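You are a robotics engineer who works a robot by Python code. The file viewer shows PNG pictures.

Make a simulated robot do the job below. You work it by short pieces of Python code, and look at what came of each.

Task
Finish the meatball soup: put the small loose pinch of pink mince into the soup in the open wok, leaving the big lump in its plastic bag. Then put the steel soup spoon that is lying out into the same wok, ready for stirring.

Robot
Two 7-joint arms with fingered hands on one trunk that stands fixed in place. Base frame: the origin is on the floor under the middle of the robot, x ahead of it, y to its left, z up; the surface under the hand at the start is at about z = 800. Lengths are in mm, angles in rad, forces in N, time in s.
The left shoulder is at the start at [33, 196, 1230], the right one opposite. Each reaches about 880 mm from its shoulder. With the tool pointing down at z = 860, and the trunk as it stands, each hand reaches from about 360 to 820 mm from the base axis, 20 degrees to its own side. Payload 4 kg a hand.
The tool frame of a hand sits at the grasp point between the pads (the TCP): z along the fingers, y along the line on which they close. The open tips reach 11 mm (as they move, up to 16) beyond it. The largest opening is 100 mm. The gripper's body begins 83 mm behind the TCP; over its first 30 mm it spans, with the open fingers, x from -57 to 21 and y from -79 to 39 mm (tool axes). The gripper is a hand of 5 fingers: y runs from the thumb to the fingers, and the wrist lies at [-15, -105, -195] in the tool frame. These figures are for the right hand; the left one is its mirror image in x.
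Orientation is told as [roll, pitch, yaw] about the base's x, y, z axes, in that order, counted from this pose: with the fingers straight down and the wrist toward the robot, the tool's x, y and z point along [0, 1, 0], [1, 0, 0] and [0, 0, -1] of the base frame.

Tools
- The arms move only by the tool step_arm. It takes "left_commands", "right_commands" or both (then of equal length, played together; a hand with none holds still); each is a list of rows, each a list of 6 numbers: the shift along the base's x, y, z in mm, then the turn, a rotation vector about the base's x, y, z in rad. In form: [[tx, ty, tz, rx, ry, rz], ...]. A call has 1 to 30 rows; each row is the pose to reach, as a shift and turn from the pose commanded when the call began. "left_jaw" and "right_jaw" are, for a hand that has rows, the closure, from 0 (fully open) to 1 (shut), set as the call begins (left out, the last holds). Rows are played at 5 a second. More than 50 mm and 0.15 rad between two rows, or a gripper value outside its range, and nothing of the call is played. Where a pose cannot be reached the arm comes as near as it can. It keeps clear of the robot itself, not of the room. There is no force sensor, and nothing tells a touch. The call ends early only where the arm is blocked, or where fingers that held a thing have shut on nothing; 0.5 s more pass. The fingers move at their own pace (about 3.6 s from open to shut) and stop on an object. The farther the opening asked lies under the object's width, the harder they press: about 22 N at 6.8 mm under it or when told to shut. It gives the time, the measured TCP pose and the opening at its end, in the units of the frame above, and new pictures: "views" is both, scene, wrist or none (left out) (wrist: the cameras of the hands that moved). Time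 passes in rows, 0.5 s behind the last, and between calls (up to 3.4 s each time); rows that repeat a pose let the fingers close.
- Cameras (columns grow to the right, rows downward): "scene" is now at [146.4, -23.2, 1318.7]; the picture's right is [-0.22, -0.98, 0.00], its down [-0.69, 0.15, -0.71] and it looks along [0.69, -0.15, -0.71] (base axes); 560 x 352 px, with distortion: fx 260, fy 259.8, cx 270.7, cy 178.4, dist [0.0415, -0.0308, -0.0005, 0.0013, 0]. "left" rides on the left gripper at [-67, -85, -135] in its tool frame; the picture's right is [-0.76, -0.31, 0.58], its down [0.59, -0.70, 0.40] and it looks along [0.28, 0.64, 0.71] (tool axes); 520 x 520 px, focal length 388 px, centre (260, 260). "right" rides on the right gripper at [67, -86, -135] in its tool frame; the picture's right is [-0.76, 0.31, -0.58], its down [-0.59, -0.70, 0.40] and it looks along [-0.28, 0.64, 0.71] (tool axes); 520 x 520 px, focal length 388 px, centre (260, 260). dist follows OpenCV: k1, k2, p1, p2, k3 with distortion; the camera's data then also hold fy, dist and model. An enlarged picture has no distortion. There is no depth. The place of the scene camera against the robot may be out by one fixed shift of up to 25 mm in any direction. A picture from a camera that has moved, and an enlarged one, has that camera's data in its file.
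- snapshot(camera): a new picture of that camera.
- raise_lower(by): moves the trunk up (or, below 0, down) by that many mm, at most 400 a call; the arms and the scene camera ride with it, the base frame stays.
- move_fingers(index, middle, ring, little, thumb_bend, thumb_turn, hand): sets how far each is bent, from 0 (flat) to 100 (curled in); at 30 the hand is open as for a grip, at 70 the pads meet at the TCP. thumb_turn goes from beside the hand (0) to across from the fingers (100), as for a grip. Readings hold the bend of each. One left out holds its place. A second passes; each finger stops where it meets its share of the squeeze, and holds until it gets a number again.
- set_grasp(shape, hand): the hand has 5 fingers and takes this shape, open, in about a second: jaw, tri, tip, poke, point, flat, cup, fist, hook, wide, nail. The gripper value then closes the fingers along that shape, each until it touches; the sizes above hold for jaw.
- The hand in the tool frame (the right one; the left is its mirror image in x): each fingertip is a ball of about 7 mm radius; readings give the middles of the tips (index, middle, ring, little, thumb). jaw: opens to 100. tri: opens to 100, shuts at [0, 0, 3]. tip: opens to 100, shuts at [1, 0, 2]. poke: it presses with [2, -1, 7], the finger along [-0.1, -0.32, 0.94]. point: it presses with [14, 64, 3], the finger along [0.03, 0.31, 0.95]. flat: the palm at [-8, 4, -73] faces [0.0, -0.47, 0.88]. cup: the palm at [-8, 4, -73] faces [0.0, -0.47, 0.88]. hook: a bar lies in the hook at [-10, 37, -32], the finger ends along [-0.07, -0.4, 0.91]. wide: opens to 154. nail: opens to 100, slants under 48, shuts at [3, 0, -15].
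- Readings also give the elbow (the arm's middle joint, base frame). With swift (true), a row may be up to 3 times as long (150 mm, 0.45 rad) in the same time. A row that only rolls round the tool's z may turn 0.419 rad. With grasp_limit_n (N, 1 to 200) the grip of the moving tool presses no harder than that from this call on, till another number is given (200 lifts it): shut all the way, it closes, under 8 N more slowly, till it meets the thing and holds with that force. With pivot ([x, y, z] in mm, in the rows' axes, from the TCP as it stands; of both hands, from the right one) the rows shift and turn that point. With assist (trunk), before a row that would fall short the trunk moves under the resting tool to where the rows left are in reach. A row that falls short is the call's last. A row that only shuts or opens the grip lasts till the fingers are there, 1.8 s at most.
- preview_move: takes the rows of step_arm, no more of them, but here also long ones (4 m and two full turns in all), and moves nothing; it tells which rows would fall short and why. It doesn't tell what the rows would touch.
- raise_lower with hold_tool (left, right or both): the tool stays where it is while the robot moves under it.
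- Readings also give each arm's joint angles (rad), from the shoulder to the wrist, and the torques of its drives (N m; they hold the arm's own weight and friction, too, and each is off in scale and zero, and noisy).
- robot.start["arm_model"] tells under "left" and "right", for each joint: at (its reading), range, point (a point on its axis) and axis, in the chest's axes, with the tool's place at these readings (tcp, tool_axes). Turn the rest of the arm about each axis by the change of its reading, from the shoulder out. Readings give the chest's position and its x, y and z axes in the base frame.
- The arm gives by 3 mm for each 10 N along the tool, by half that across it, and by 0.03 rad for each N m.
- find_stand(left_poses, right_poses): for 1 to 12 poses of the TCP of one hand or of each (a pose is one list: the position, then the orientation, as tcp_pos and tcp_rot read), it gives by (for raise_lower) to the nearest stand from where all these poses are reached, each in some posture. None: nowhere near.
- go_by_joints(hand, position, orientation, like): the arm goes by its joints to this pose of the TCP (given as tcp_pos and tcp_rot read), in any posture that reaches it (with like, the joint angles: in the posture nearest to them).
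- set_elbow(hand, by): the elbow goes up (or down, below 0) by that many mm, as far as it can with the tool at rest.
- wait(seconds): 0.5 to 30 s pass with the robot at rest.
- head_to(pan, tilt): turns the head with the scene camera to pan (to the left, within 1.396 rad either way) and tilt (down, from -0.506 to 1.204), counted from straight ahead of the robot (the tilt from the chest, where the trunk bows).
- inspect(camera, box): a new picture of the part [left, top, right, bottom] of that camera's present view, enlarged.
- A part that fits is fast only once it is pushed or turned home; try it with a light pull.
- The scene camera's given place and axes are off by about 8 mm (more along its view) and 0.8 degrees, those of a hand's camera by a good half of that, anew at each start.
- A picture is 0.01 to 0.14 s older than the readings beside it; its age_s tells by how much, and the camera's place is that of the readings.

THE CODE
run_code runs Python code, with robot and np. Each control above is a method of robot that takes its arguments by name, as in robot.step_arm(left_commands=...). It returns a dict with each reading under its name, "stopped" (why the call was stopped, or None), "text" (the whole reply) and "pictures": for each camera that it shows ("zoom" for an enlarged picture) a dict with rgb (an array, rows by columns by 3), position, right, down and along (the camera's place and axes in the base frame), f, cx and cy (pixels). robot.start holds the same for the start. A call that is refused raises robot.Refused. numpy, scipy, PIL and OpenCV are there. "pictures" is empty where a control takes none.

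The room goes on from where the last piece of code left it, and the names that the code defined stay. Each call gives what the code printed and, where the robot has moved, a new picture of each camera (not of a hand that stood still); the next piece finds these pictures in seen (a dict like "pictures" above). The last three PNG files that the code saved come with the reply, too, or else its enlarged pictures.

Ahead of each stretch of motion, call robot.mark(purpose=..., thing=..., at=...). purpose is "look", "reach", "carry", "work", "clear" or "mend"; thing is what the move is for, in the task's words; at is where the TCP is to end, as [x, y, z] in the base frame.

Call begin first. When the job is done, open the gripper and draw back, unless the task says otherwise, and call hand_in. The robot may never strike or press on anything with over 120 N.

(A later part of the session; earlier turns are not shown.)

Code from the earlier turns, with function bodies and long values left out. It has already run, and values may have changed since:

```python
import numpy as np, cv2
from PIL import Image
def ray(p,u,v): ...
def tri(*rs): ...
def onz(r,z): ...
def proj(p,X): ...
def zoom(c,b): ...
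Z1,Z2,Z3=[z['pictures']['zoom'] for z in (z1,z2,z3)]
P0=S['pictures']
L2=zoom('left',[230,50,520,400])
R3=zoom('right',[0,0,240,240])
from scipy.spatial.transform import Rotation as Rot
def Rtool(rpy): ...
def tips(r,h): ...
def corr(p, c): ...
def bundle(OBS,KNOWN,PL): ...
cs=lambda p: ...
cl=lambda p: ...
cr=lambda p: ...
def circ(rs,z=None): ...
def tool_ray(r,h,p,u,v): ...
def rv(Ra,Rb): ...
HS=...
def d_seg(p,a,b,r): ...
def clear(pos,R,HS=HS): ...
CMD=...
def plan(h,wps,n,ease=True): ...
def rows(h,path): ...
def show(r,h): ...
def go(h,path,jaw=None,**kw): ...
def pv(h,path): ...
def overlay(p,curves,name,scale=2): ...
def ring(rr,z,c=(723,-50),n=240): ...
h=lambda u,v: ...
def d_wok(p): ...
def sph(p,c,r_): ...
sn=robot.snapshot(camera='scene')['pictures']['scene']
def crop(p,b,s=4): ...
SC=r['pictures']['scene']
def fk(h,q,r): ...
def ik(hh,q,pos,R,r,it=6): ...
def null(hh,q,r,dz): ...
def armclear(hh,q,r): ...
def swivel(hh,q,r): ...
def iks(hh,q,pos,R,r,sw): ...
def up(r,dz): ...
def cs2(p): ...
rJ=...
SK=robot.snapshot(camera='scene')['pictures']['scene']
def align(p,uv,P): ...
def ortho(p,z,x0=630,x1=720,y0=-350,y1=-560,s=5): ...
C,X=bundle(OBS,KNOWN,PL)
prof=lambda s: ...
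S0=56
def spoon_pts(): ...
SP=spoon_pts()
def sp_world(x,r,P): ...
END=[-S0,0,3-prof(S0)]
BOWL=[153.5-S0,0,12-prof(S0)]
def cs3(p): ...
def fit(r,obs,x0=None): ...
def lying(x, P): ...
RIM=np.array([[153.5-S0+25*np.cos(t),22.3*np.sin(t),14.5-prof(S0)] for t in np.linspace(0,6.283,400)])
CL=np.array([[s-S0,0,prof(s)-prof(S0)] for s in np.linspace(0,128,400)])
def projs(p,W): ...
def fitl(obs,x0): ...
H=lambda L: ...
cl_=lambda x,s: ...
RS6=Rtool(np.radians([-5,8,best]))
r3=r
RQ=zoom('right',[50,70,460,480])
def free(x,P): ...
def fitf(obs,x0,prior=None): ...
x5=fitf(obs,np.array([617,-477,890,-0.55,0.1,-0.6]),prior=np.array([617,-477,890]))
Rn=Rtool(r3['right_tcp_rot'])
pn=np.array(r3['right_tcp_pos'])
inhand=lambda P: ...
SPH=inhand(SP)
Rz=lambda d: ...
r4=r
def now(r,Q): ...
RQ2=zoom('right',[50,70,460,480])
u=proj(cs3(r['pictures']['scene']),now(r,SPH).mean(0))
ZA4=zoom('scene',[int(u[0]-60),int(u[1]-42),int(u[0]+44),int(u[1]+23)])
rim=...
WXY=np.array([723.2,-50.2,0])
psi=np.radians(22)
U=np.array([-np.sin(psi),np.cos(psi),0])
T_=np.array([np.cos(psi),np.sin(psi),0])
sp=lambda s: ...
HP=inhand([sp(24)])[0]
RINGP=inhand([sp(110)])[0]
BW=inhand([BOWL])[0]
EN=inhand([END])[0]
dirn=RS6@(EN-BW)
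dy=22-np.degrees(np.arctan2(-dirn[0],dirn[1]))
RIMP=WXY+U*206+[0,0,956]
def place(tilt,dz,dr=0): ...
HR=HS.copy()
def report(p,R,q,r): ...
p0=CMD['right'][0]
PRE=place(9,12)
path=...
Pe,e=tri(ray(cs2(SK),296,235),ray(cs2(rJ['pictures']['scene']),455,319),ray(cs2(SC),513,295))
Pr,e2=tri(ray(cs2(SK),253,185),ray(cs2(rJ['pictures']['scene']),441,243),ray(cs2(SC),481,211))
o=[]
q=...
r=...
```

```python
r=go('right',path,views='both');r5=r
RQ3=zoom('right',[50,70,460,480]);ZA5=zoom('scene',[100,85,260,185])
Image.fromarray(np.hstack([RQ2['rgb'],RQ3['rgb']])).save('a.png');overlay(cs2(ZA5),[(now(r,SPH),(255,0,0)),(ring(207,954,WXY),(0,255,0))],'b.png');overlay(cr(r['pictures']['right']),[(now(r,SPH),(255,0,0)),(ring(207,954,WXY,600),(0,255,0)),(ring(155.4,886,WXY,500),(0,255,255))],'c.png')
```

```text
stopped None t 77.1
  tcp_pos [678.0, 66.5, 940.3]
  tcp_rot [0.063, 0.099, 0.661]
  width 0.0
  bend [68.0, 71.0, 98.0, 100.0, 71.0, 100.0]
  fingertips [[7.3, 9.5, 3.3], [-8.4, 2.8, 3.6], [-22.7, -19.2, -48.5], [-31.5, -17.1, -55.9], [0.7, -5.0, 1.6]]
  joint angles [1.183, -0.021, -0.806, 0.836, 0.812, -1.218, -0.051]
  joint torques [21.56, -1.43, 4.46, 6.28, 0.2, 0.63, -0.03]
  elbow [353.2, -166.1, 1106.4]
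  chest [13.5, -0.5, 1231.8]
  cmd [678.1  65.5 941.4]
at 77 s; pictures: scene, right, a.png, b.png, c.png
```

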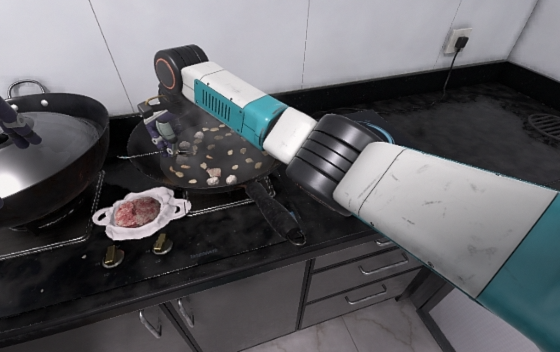

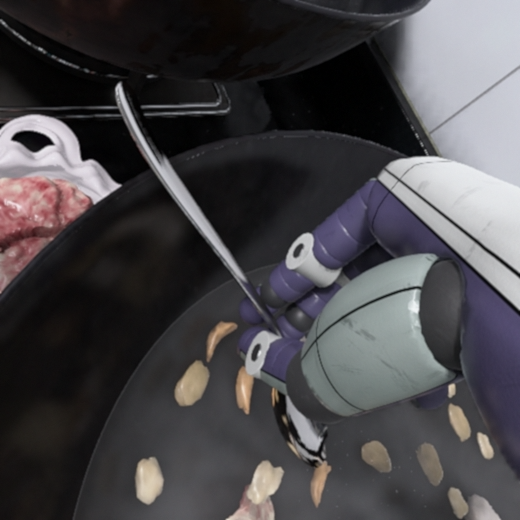

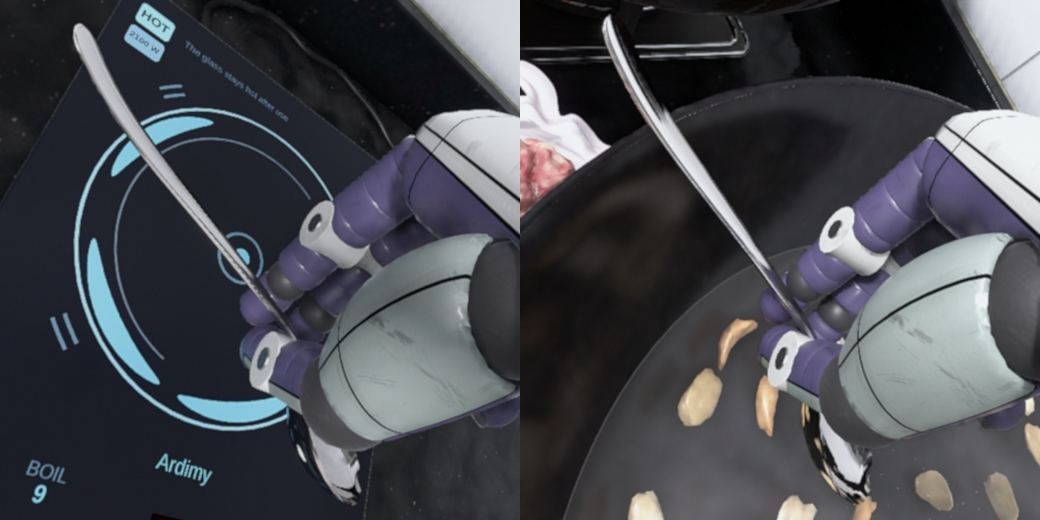

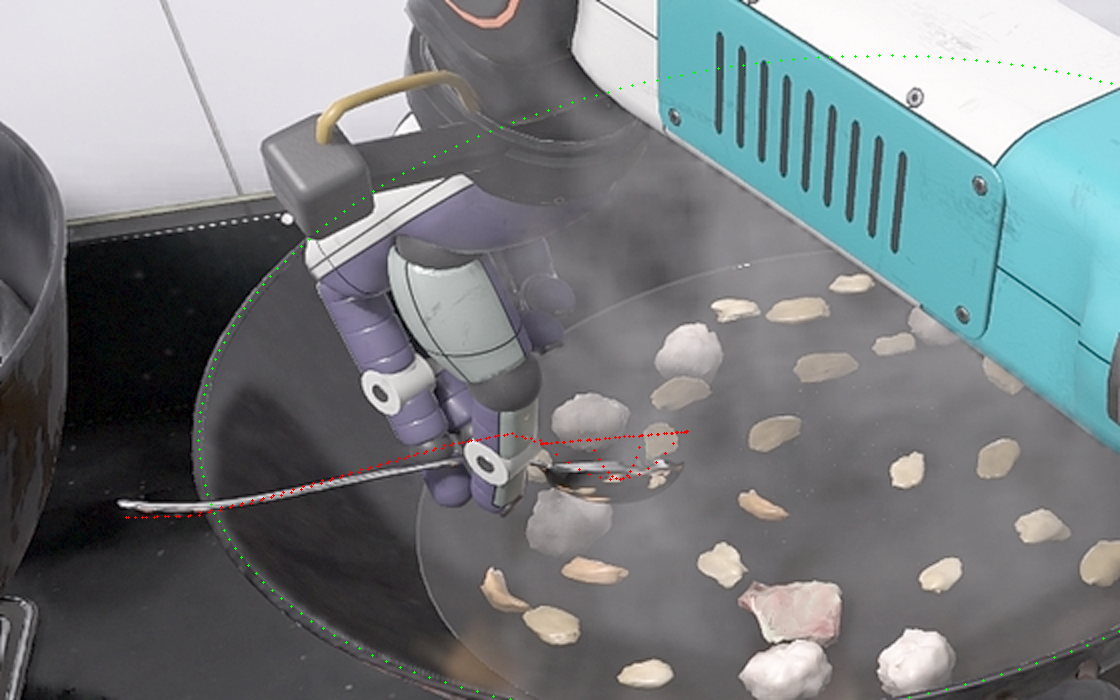

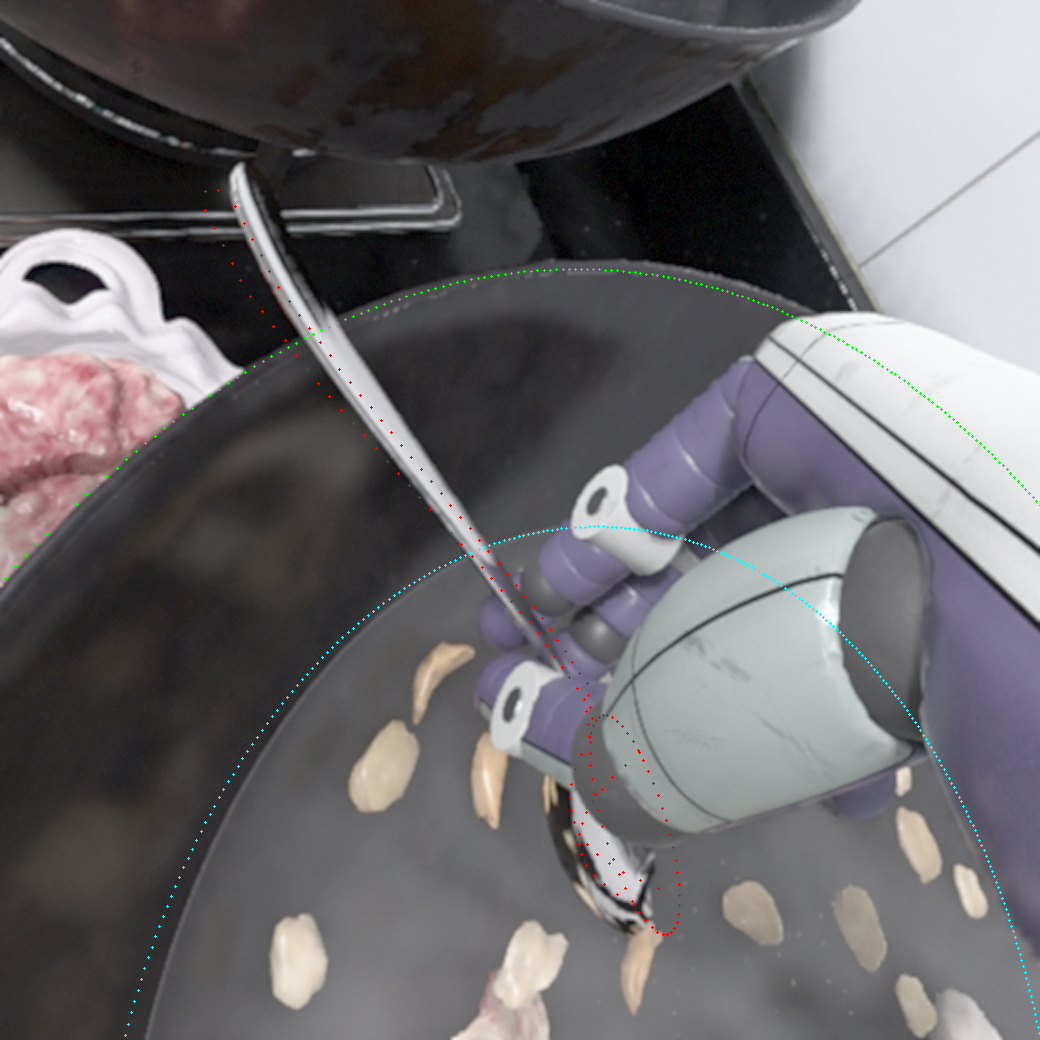

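```python
va=align(cs2(ZA5),h(722,565),X['p9']);print(va['position']-cs2(ZA5)['position'])
P5=cr(r5['pictures']['right']);print(proj(P5,X['p9'])*2,proj(P5,X['p10'])*2,proj(P5,X['p8'])*2)
obs=[(va,[END],H([(118,504)])),(va,CL,H([(180,507),(280,495),(380,476),(440,464)])),(va,RIM[:1],H([(684,465)])),(va,RIM,H([(570,468),(620,467)])),
(P5,[END],H([(241,164)])),(P5,CL,H([(290,275),(380,410),(480,550),(550,645)])),(P5,RIM,H([(575,830),(600,895),(636,930),(654,870)]))]
g=now(r5,RINGP[None])[0]
x6=fitf(obs,np.r_[g,0.3,0.35,-0.55],prior=g)
Rn=Rtool(r5['right_tcp_rot']);pn=np.array(r5['right_tcp_pos'])
inhand=lambda P:(free(x6,P)-pn)@Rn
SPH=inhand(SP);HP=inhand([sp(25)])[0];print(free(x6,[END,sp(25),sp(110),BOWL]),inhand([sp(110)]),RINGP)
hp=free(x6,[sp(25)])[0];U2=(hp-WXY)*[1,1,0];print(np.linalg.norm(U2));U2/=np.linalg.norm(U2)
Rc=CMD['right'][1]
def place(tilt,dz,dr=0,dyaw=3):
    R=Rot.from_rotvec(T_*np.radians(tilt)).as_matrix()@Rz(dyaw)@Rc
    return WXY+U2*(206+dr)+[0,0,956+dz]-R@HP,R
q=np.array(r5['right_joint angles'])
for p,R in [place(5,6),place(9,2),place(11,1),place(13,0.5)]:
    q=ik('right',q,p,R,r5);report(p,R,q,r5);print('  bowl',(p+R@inhand([BOWL])[0]).round())
```

```text
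[ 1.09639475 -0.86544399 -0.03828671]
[515.31127594 966.509052  ] [369.8889337  767.72353456] [282.40145022 961.87884739]
[682.3  66.7 946.3] [ 16.5  22.4 -33.6] [-0.3  0.2  0.2  1.   1.6  1.6 -1.1 -1.2  0.9  0.7  0.7  2.1  0.6  0.7  0.5  1.5  0.7  0.2  0.1  3.6 -0.1  0.8 -1.6]
[[644.68727572 165.080959   976.14734695]
 [651.12624265 142.9333671  966.50077876]
 [682.80868707  65.30499155 945.8733595 ]
 [690.48706357  27.60599186 924.70550754]] [[-3.51944404  2.4963957  -6.08238232]] [ -4.0607944    1.24477882 -11.3395194 ]
206.14345486604208
[681.  70. 929.] spoon-wok 3.8 low 895.0 hand-wok 33 handlow 916.0 65 111 [354.0, -159.0, 1111.0] [ 1.19 -0.05 -0.75  0.7   0.92 -1.16 -0.21]
  bowl [695.  34. 909.]
[680.  73. 919.] spoon-wok -0.1 low 882.0 hand-wok 25 handlow 906.0 61 101 [352.0, -158.0, 1108.0] [ 1.18 -0.05 -0.71  0.65  0.97 -1.13 -0.26]
  bowl [694.  37. 897.]
[680.  74. 916.] spoon-wok -1.1 low 877.0 hand-wok 22 handlow 902.0 60 98 [352.0, -157.0, 1107.0] [ 1.18 -0.06 -0.69  0.63  1.   -1.12 -0.28]
  bowl [693.  39. 892.]
[679.  75. 913.] spoon-wok -1.6 low 872.0 hand-wok 19 handlow 899.0 60 94 [352.0, -156.0, 1107.0] [ 1.17 -0.06 -0.67  0.6   1.02 -1.11 -0.31]
  bowl [692.  42. 888.]
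at 77 s; pictures: none, as the robot has not moved
```

```python
FIN=place(14,0.5,0,2)
robot.mark(purpose='carry',thing='steel soup spoon',at=[float(a) for a in FIN[0].round()])
path=plan('right',[place(7,4,0,1),FIN],6)
pv('right',path)
r=go('right',path,views='both');r6=r;print(tips(r,'right')[[0,1,4]])
ZA6=zoom('scene',[105,115,235,196])
overlay(cs2(ZA6),[(now(r,SPH)[::3],(255,0,0))],'b.png');overlay(cr(r['pictures']['right']),[(now(r,SPH)[::3],(255,0,0))],'c.png')
```

```text
every row is in reach
right fingertips at the last pose, as now bent (base frame): [[679.0, 90.0, 910.0], [685.0, 73.0, 905.0], [687.0, 37.0, 952.0], [696.0, 30.0, 956.0], [673.0, 74.0, 910.0]]
stopped None t 78.7
  tcp_pos [677.3, 76.5, 909.5]
  tcp_rot [0.3, 0.019, 0.712]
  width 0.0
  bend [68.0, 71.0, 98.0, 100.0, 71.0, 100.0]
  fingertips [[7.3, 9.5, 3.3], [-8.4, 2.8, 3.6], [-22.7, -19.2, -48.5], [-31.5, -17.1, -55.9], [0.7, -5.0, 1.6]]
  joint angles [1.178, -0.031, -0.77, 0.625, 1.119, -1.08, -0.265]
  joint torques [22.15, -1.97, 4.04, 6.62, 0.49, 0.67, -0.01]
  elbow [353.8, -164.9, 1107.3]
  chest [15.2, -0.5, 1231.3]
  cmd [677.6  75.6 911.3]
[[679.28283888  88.71131696 908.3243776 ]
 [683.88213828  72.98570698 903.52629092]
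 [672.75054739  74.08166948 908.2735586 ]]
at 79 s; pictures: scene, right, b.png, c.png
```

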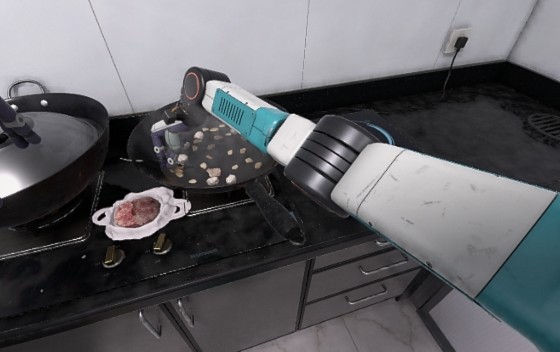

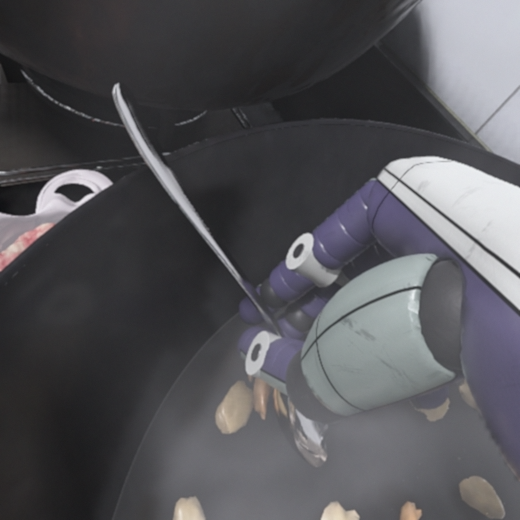

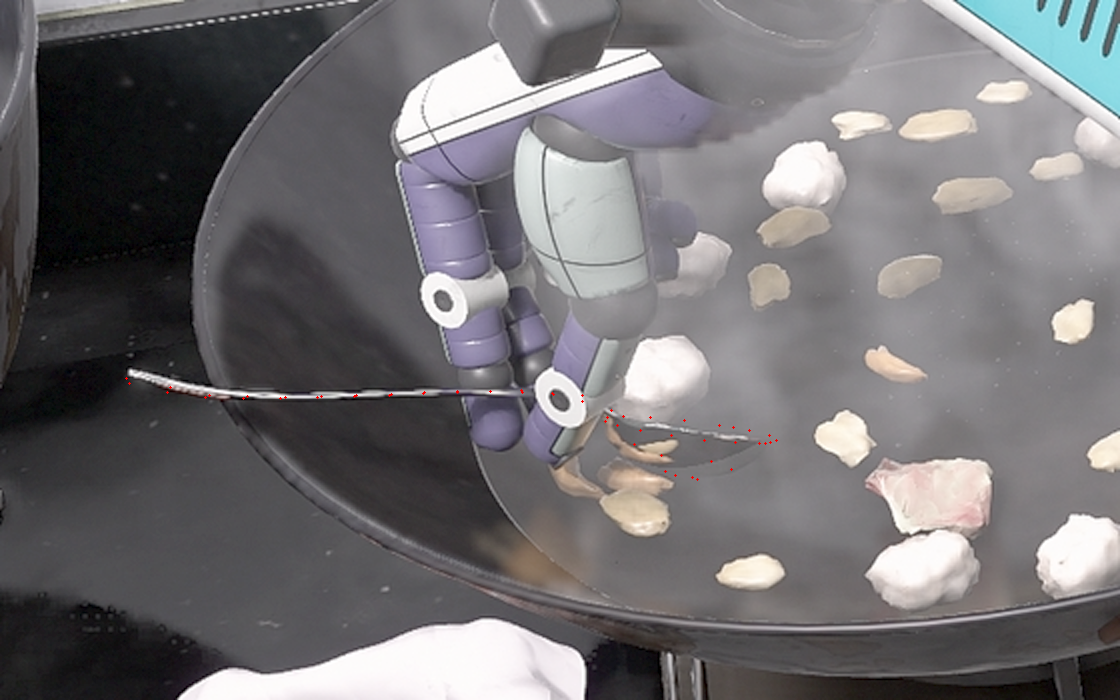

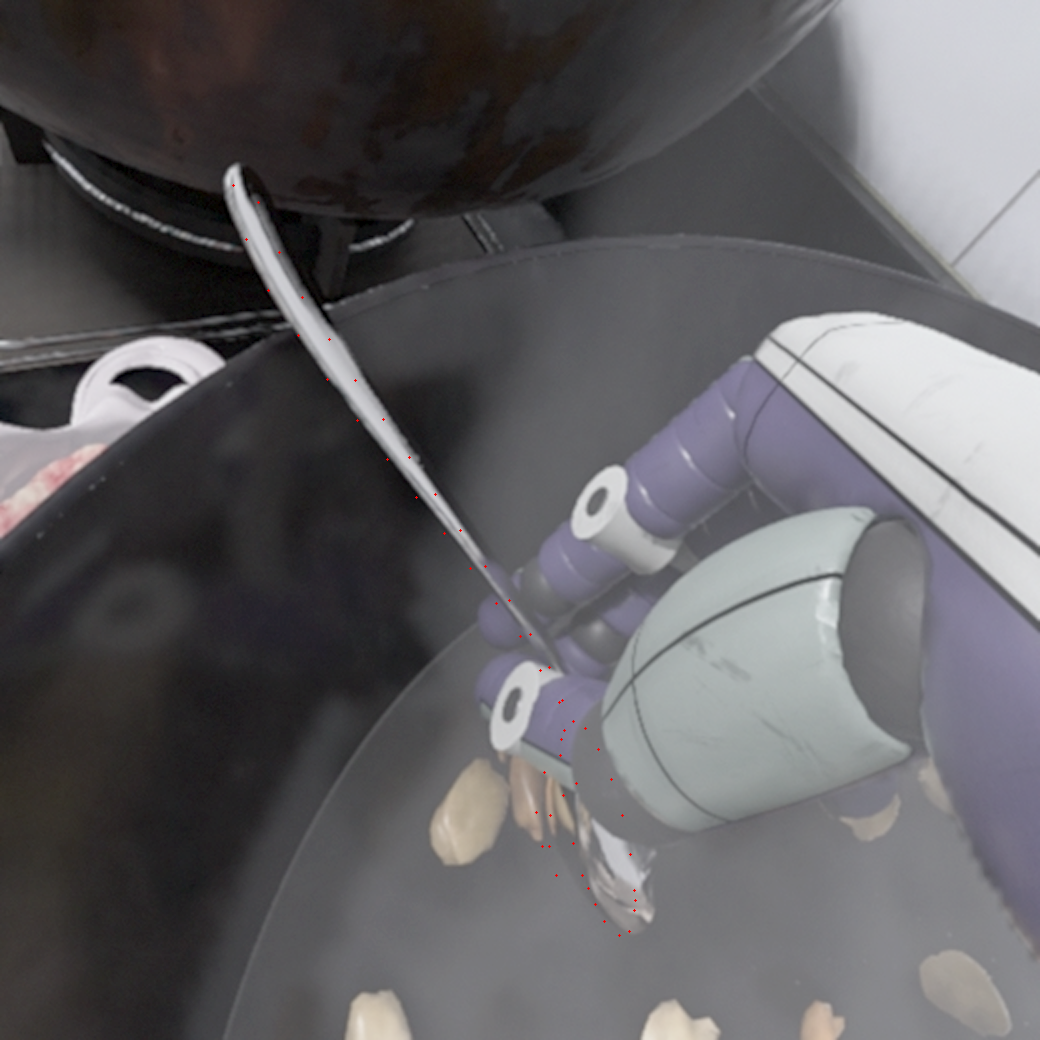

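```python
robot.mark(purpose='clear',thing='steel soup spoon',at=[float(a) for a in (FIN[0]+[0,0,3]).round()])
path=[(FIN[0]+[0,0,z],FIN[1]) for z in (0,0,0.5,1,2,3)]
r=go('right',path,jaw=0.62,views='both');r7=r;print(tips(r,'right')[[0,1,4]])
ZA7=zoom('scene',[105,115,235,196])
overlay(cs2(ZA7),[],'b.png');overlay(cr(r['pictures']['right']),[],'c.png')
```

```text
stopped None t 82.2
  tcp_pos [678.3, 76.5, 914.1]
  tcp_rot [0.3, 0.019, 0.712]
  width 38.8
  bend [55.0, 55.0, 93.0, 96.0, 55.0, 100.0]
  fingertips [[8.8, 26.3, 4.1], [-8.4, 26.5, 4.9], [-23.2, -17.5, -39.7], [-33.0, -16.3, -48.0], [0.3, -26.2, 2.2]]
  joint angles [1.178, -0.024, -0.77, 0.646, 1.114, -1.089, -0.251]
  joint torques [21.56, -1.18, 3.8, 6.17, 0.47, 0.51, -0.04]
  elbow [356.0, -167.9, 1104.1]
  chest [15.1, -0.5, 1231.3]
  cmd [677.6  75.6 914.3]
[[691.90376405 100.94546406 912.28426586]
 [702.55227912  88.74271513 906.43430474]
 [657.82771828  60.06952207 912.58504919]]
at 82 s; pictures: scene, right, b.png, c.png
```

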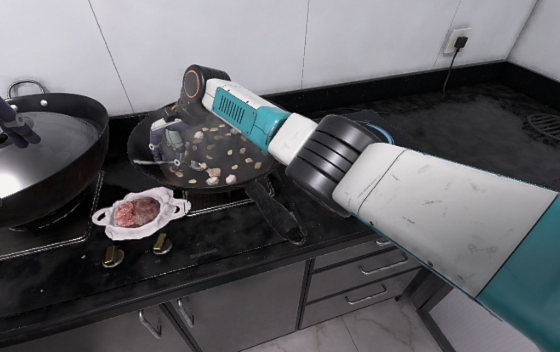

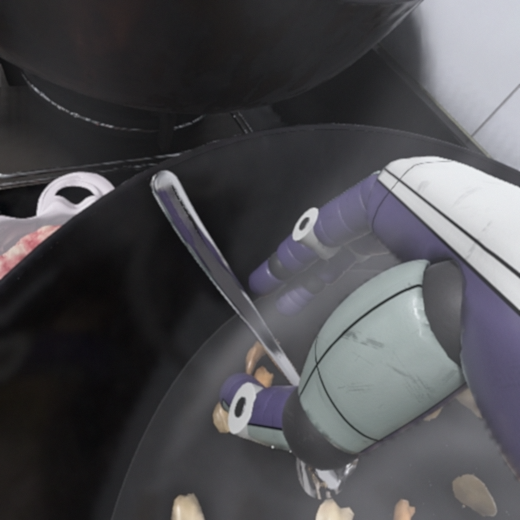

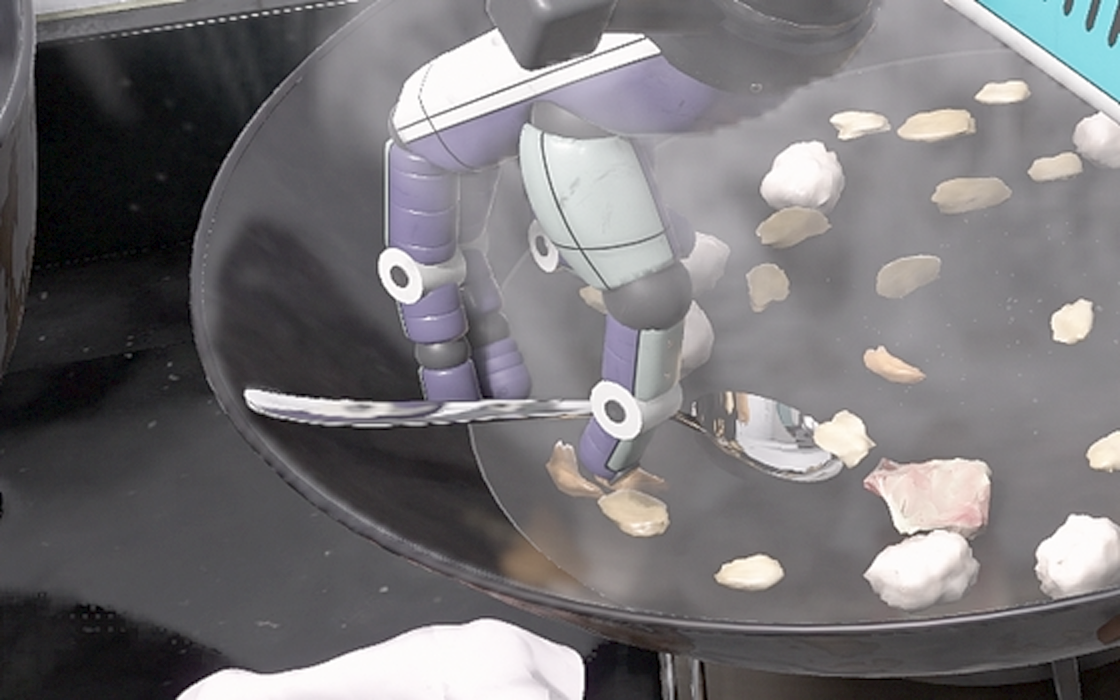

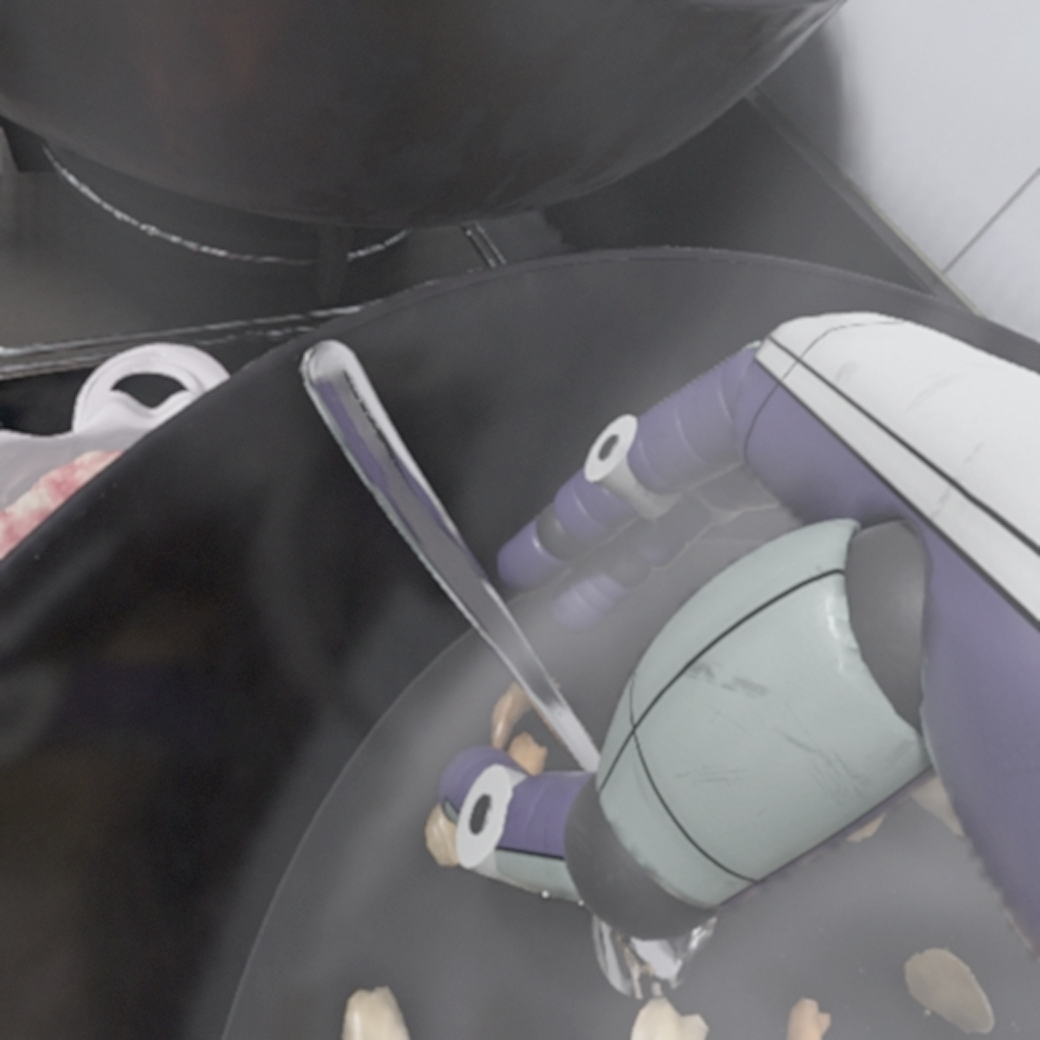

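```python
PE=np.array([540,-300,1160.]);robot.mark(purpose='clear',thing='steel soup spoon',at=[540,-300,1160])
p0,Rc=CMD['right']
path=plan('right',[(p0+[6,-25,65],Rtool([0.24,0.01,0.68])),(np.array([650,-50,1070]),Rtool([0.12,0,0.48])),(PE,Rtool([0,0,0.1]))],16)
q=np.array(r7['right_joint angles']);HO=HR.copy();HO[[0,1],1]=40;HO[[2,3],1]=52;HO[14,1]=-40;o=[]
for p,R in path:
    q=ik('right',q,p,R,r7);pts=fk('right',q,r7)[0]
    S_=[(pts[2]+(pts[3]-pts[2])*t,58) for t in np.linspace(0,1,8)]+[(pts[3]+(pts[4]-pts[3])*t,45) for t in np.linspace(0,1,4)]+[(pts[4]+(pts[5]-pts[4])*t,45) for t in np.linspace(0,1,9)]
    o.append((round(min(d_seg(a_,Pr,Pe+(Pe-Pr)*0.12,20)-s_ for a_,s_ in S_)),clear(p,R,HO)['wok']))
print(o)
pr=robot.preview_move(right_commands=rows('right',path));print(pr['text'])
if pr['text'].startswith('every row') and min(a for a,b in o)>30 and min(b for a,b in o)>8:
    r=go('right',path,jaw=0.0,views='both');r8=r
    ZA8=zoom('scene',[105,115,235,196])
    Image.fromarray(np.vstack([ZA7['rgb'],ZA8['rgb']])).save('a.png')
```

```text
[(48, 22), (57, 42), (67, 65), (80, 91), (96, 123), (117, 135), (139, 140), (159, 143), (179, 148), (198, 156), (217, 168), (233, 176), (247, 184), (258, 193), (267, 201), (273, 208)]
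every row is in reach
right fingertips at the last pose, as now bent (base frame): [[565.0, -287.0, 1156.0], [567.0, -304.0, 1156.0], [525.0, -324.0, 1200.0], [527.0, -333.0, 1209.0], [514.0, -302.0, 1157.0]]
stopped None t 85.8
  tcp_pos [539.3, -298.1, 1160.4]
  tcp_rot [-0.002, 0.0, 0.104]
  width 99.4
  bend [30.0, 30.0, 93.0, 96.0, 28.0, 98.0]
  fingertips [[9.2, 54.6, -0.4], [-8.1, 56.4, 3.3], [-23.2, -17.5, -39.7], [-33.0, -16.3, -48.0], [0.2, -58.7, 3.5]]
  joint angles [1.133, 0.951, -0.515, 1.876, 1.093, -1.709, 0.476]
  joint torques [14.91, 5.13, 6.38, 1.88, -0.33, 0.6, -0.01]
  elbow [232.8, -467.7, 1157.3]
  chest [14.7, -0.9, 1231.8]
  cmd [ 540. -300. 1160.]
at 86 s; pictures: scene, right, a.png
```

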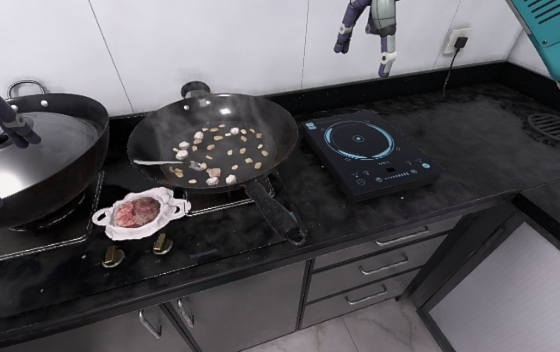

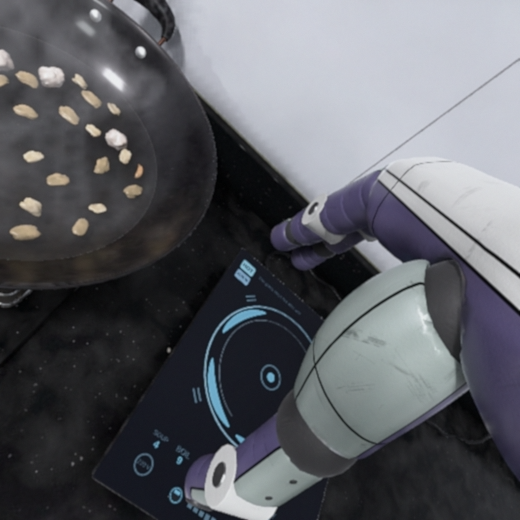

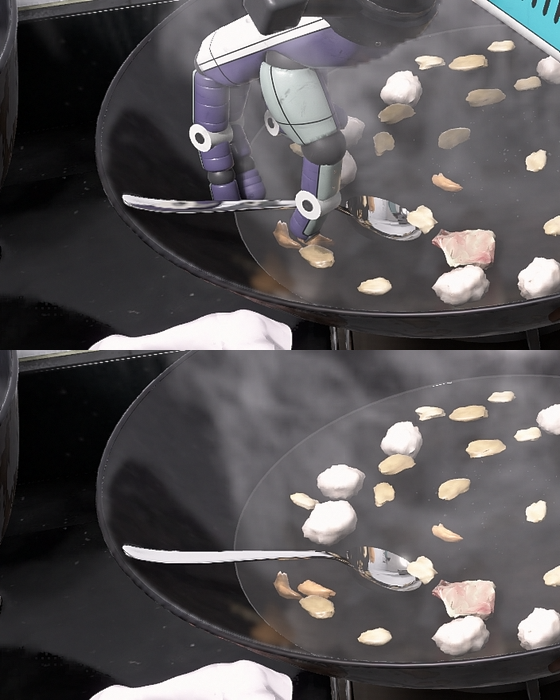

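```python
LZ=zoom('left',[290,20,520,250]);ZF1=zoom('scene',[80,140,260,280]);ZF2=zoom('scene',[295,100,455,205]);SF=robot.snapshot(camera='scene')['pictures']['scene']
print('handle end',tri(ray(cs2(ZA7),*h(245,396)),ray(cr(r7['pictures']['right']),*h(318,343))))
print('bowl tip',tri(ray(cs2(ZA7),*h(840,468)),ray(cr(r7['pictures']['right']),*h(660,995))))
a0=onz(ray(cs2(P0['scene']),21,201),995);a1=onz(ray(cs2(sn),26,197),995);b0=onz(ray(cs2(P0['scene']),47.5,89),1000);b1=onz(ray(cs2(sn),46.5,88.5),1000)
print('lidded wok front/back shift',a1-a0,b1-b0,'turn',np.degrees(np.arctan2(*(b1-a1)[1::-1])-np.arctan2(*(b0-a0)[1::-1])).round(1))
```

```text
handle end (array([654.3, 141.2, 952.5]), [0.5, 0.5])
bowl tip (array([700.1,   0.5, 854.9]), [2.8, 2.8])
lidded wok front/back shift [ 8.8 -4.   0. ] [5.7 4.3 0. ] turn 1.2
at 86 s; pictures: 203_zoom.png, 204_zoom.png, 205_zoom.png
```

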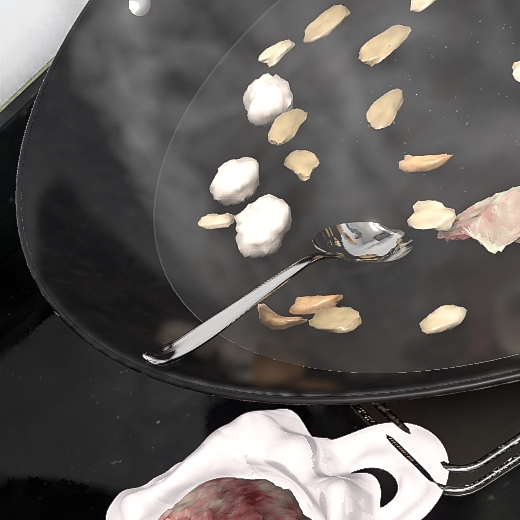

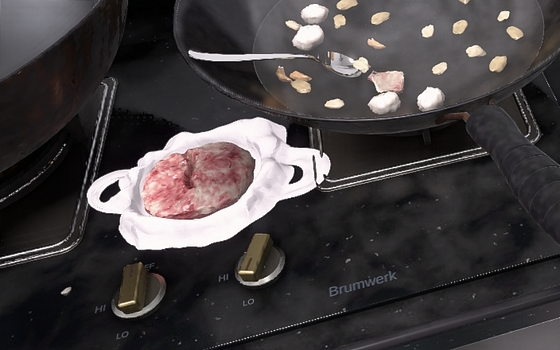

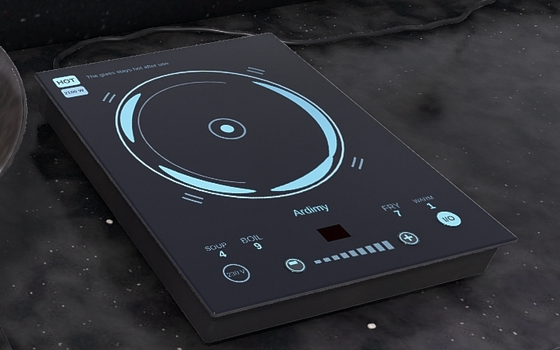

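Request:
hand_in()

```text
Handed in.
```

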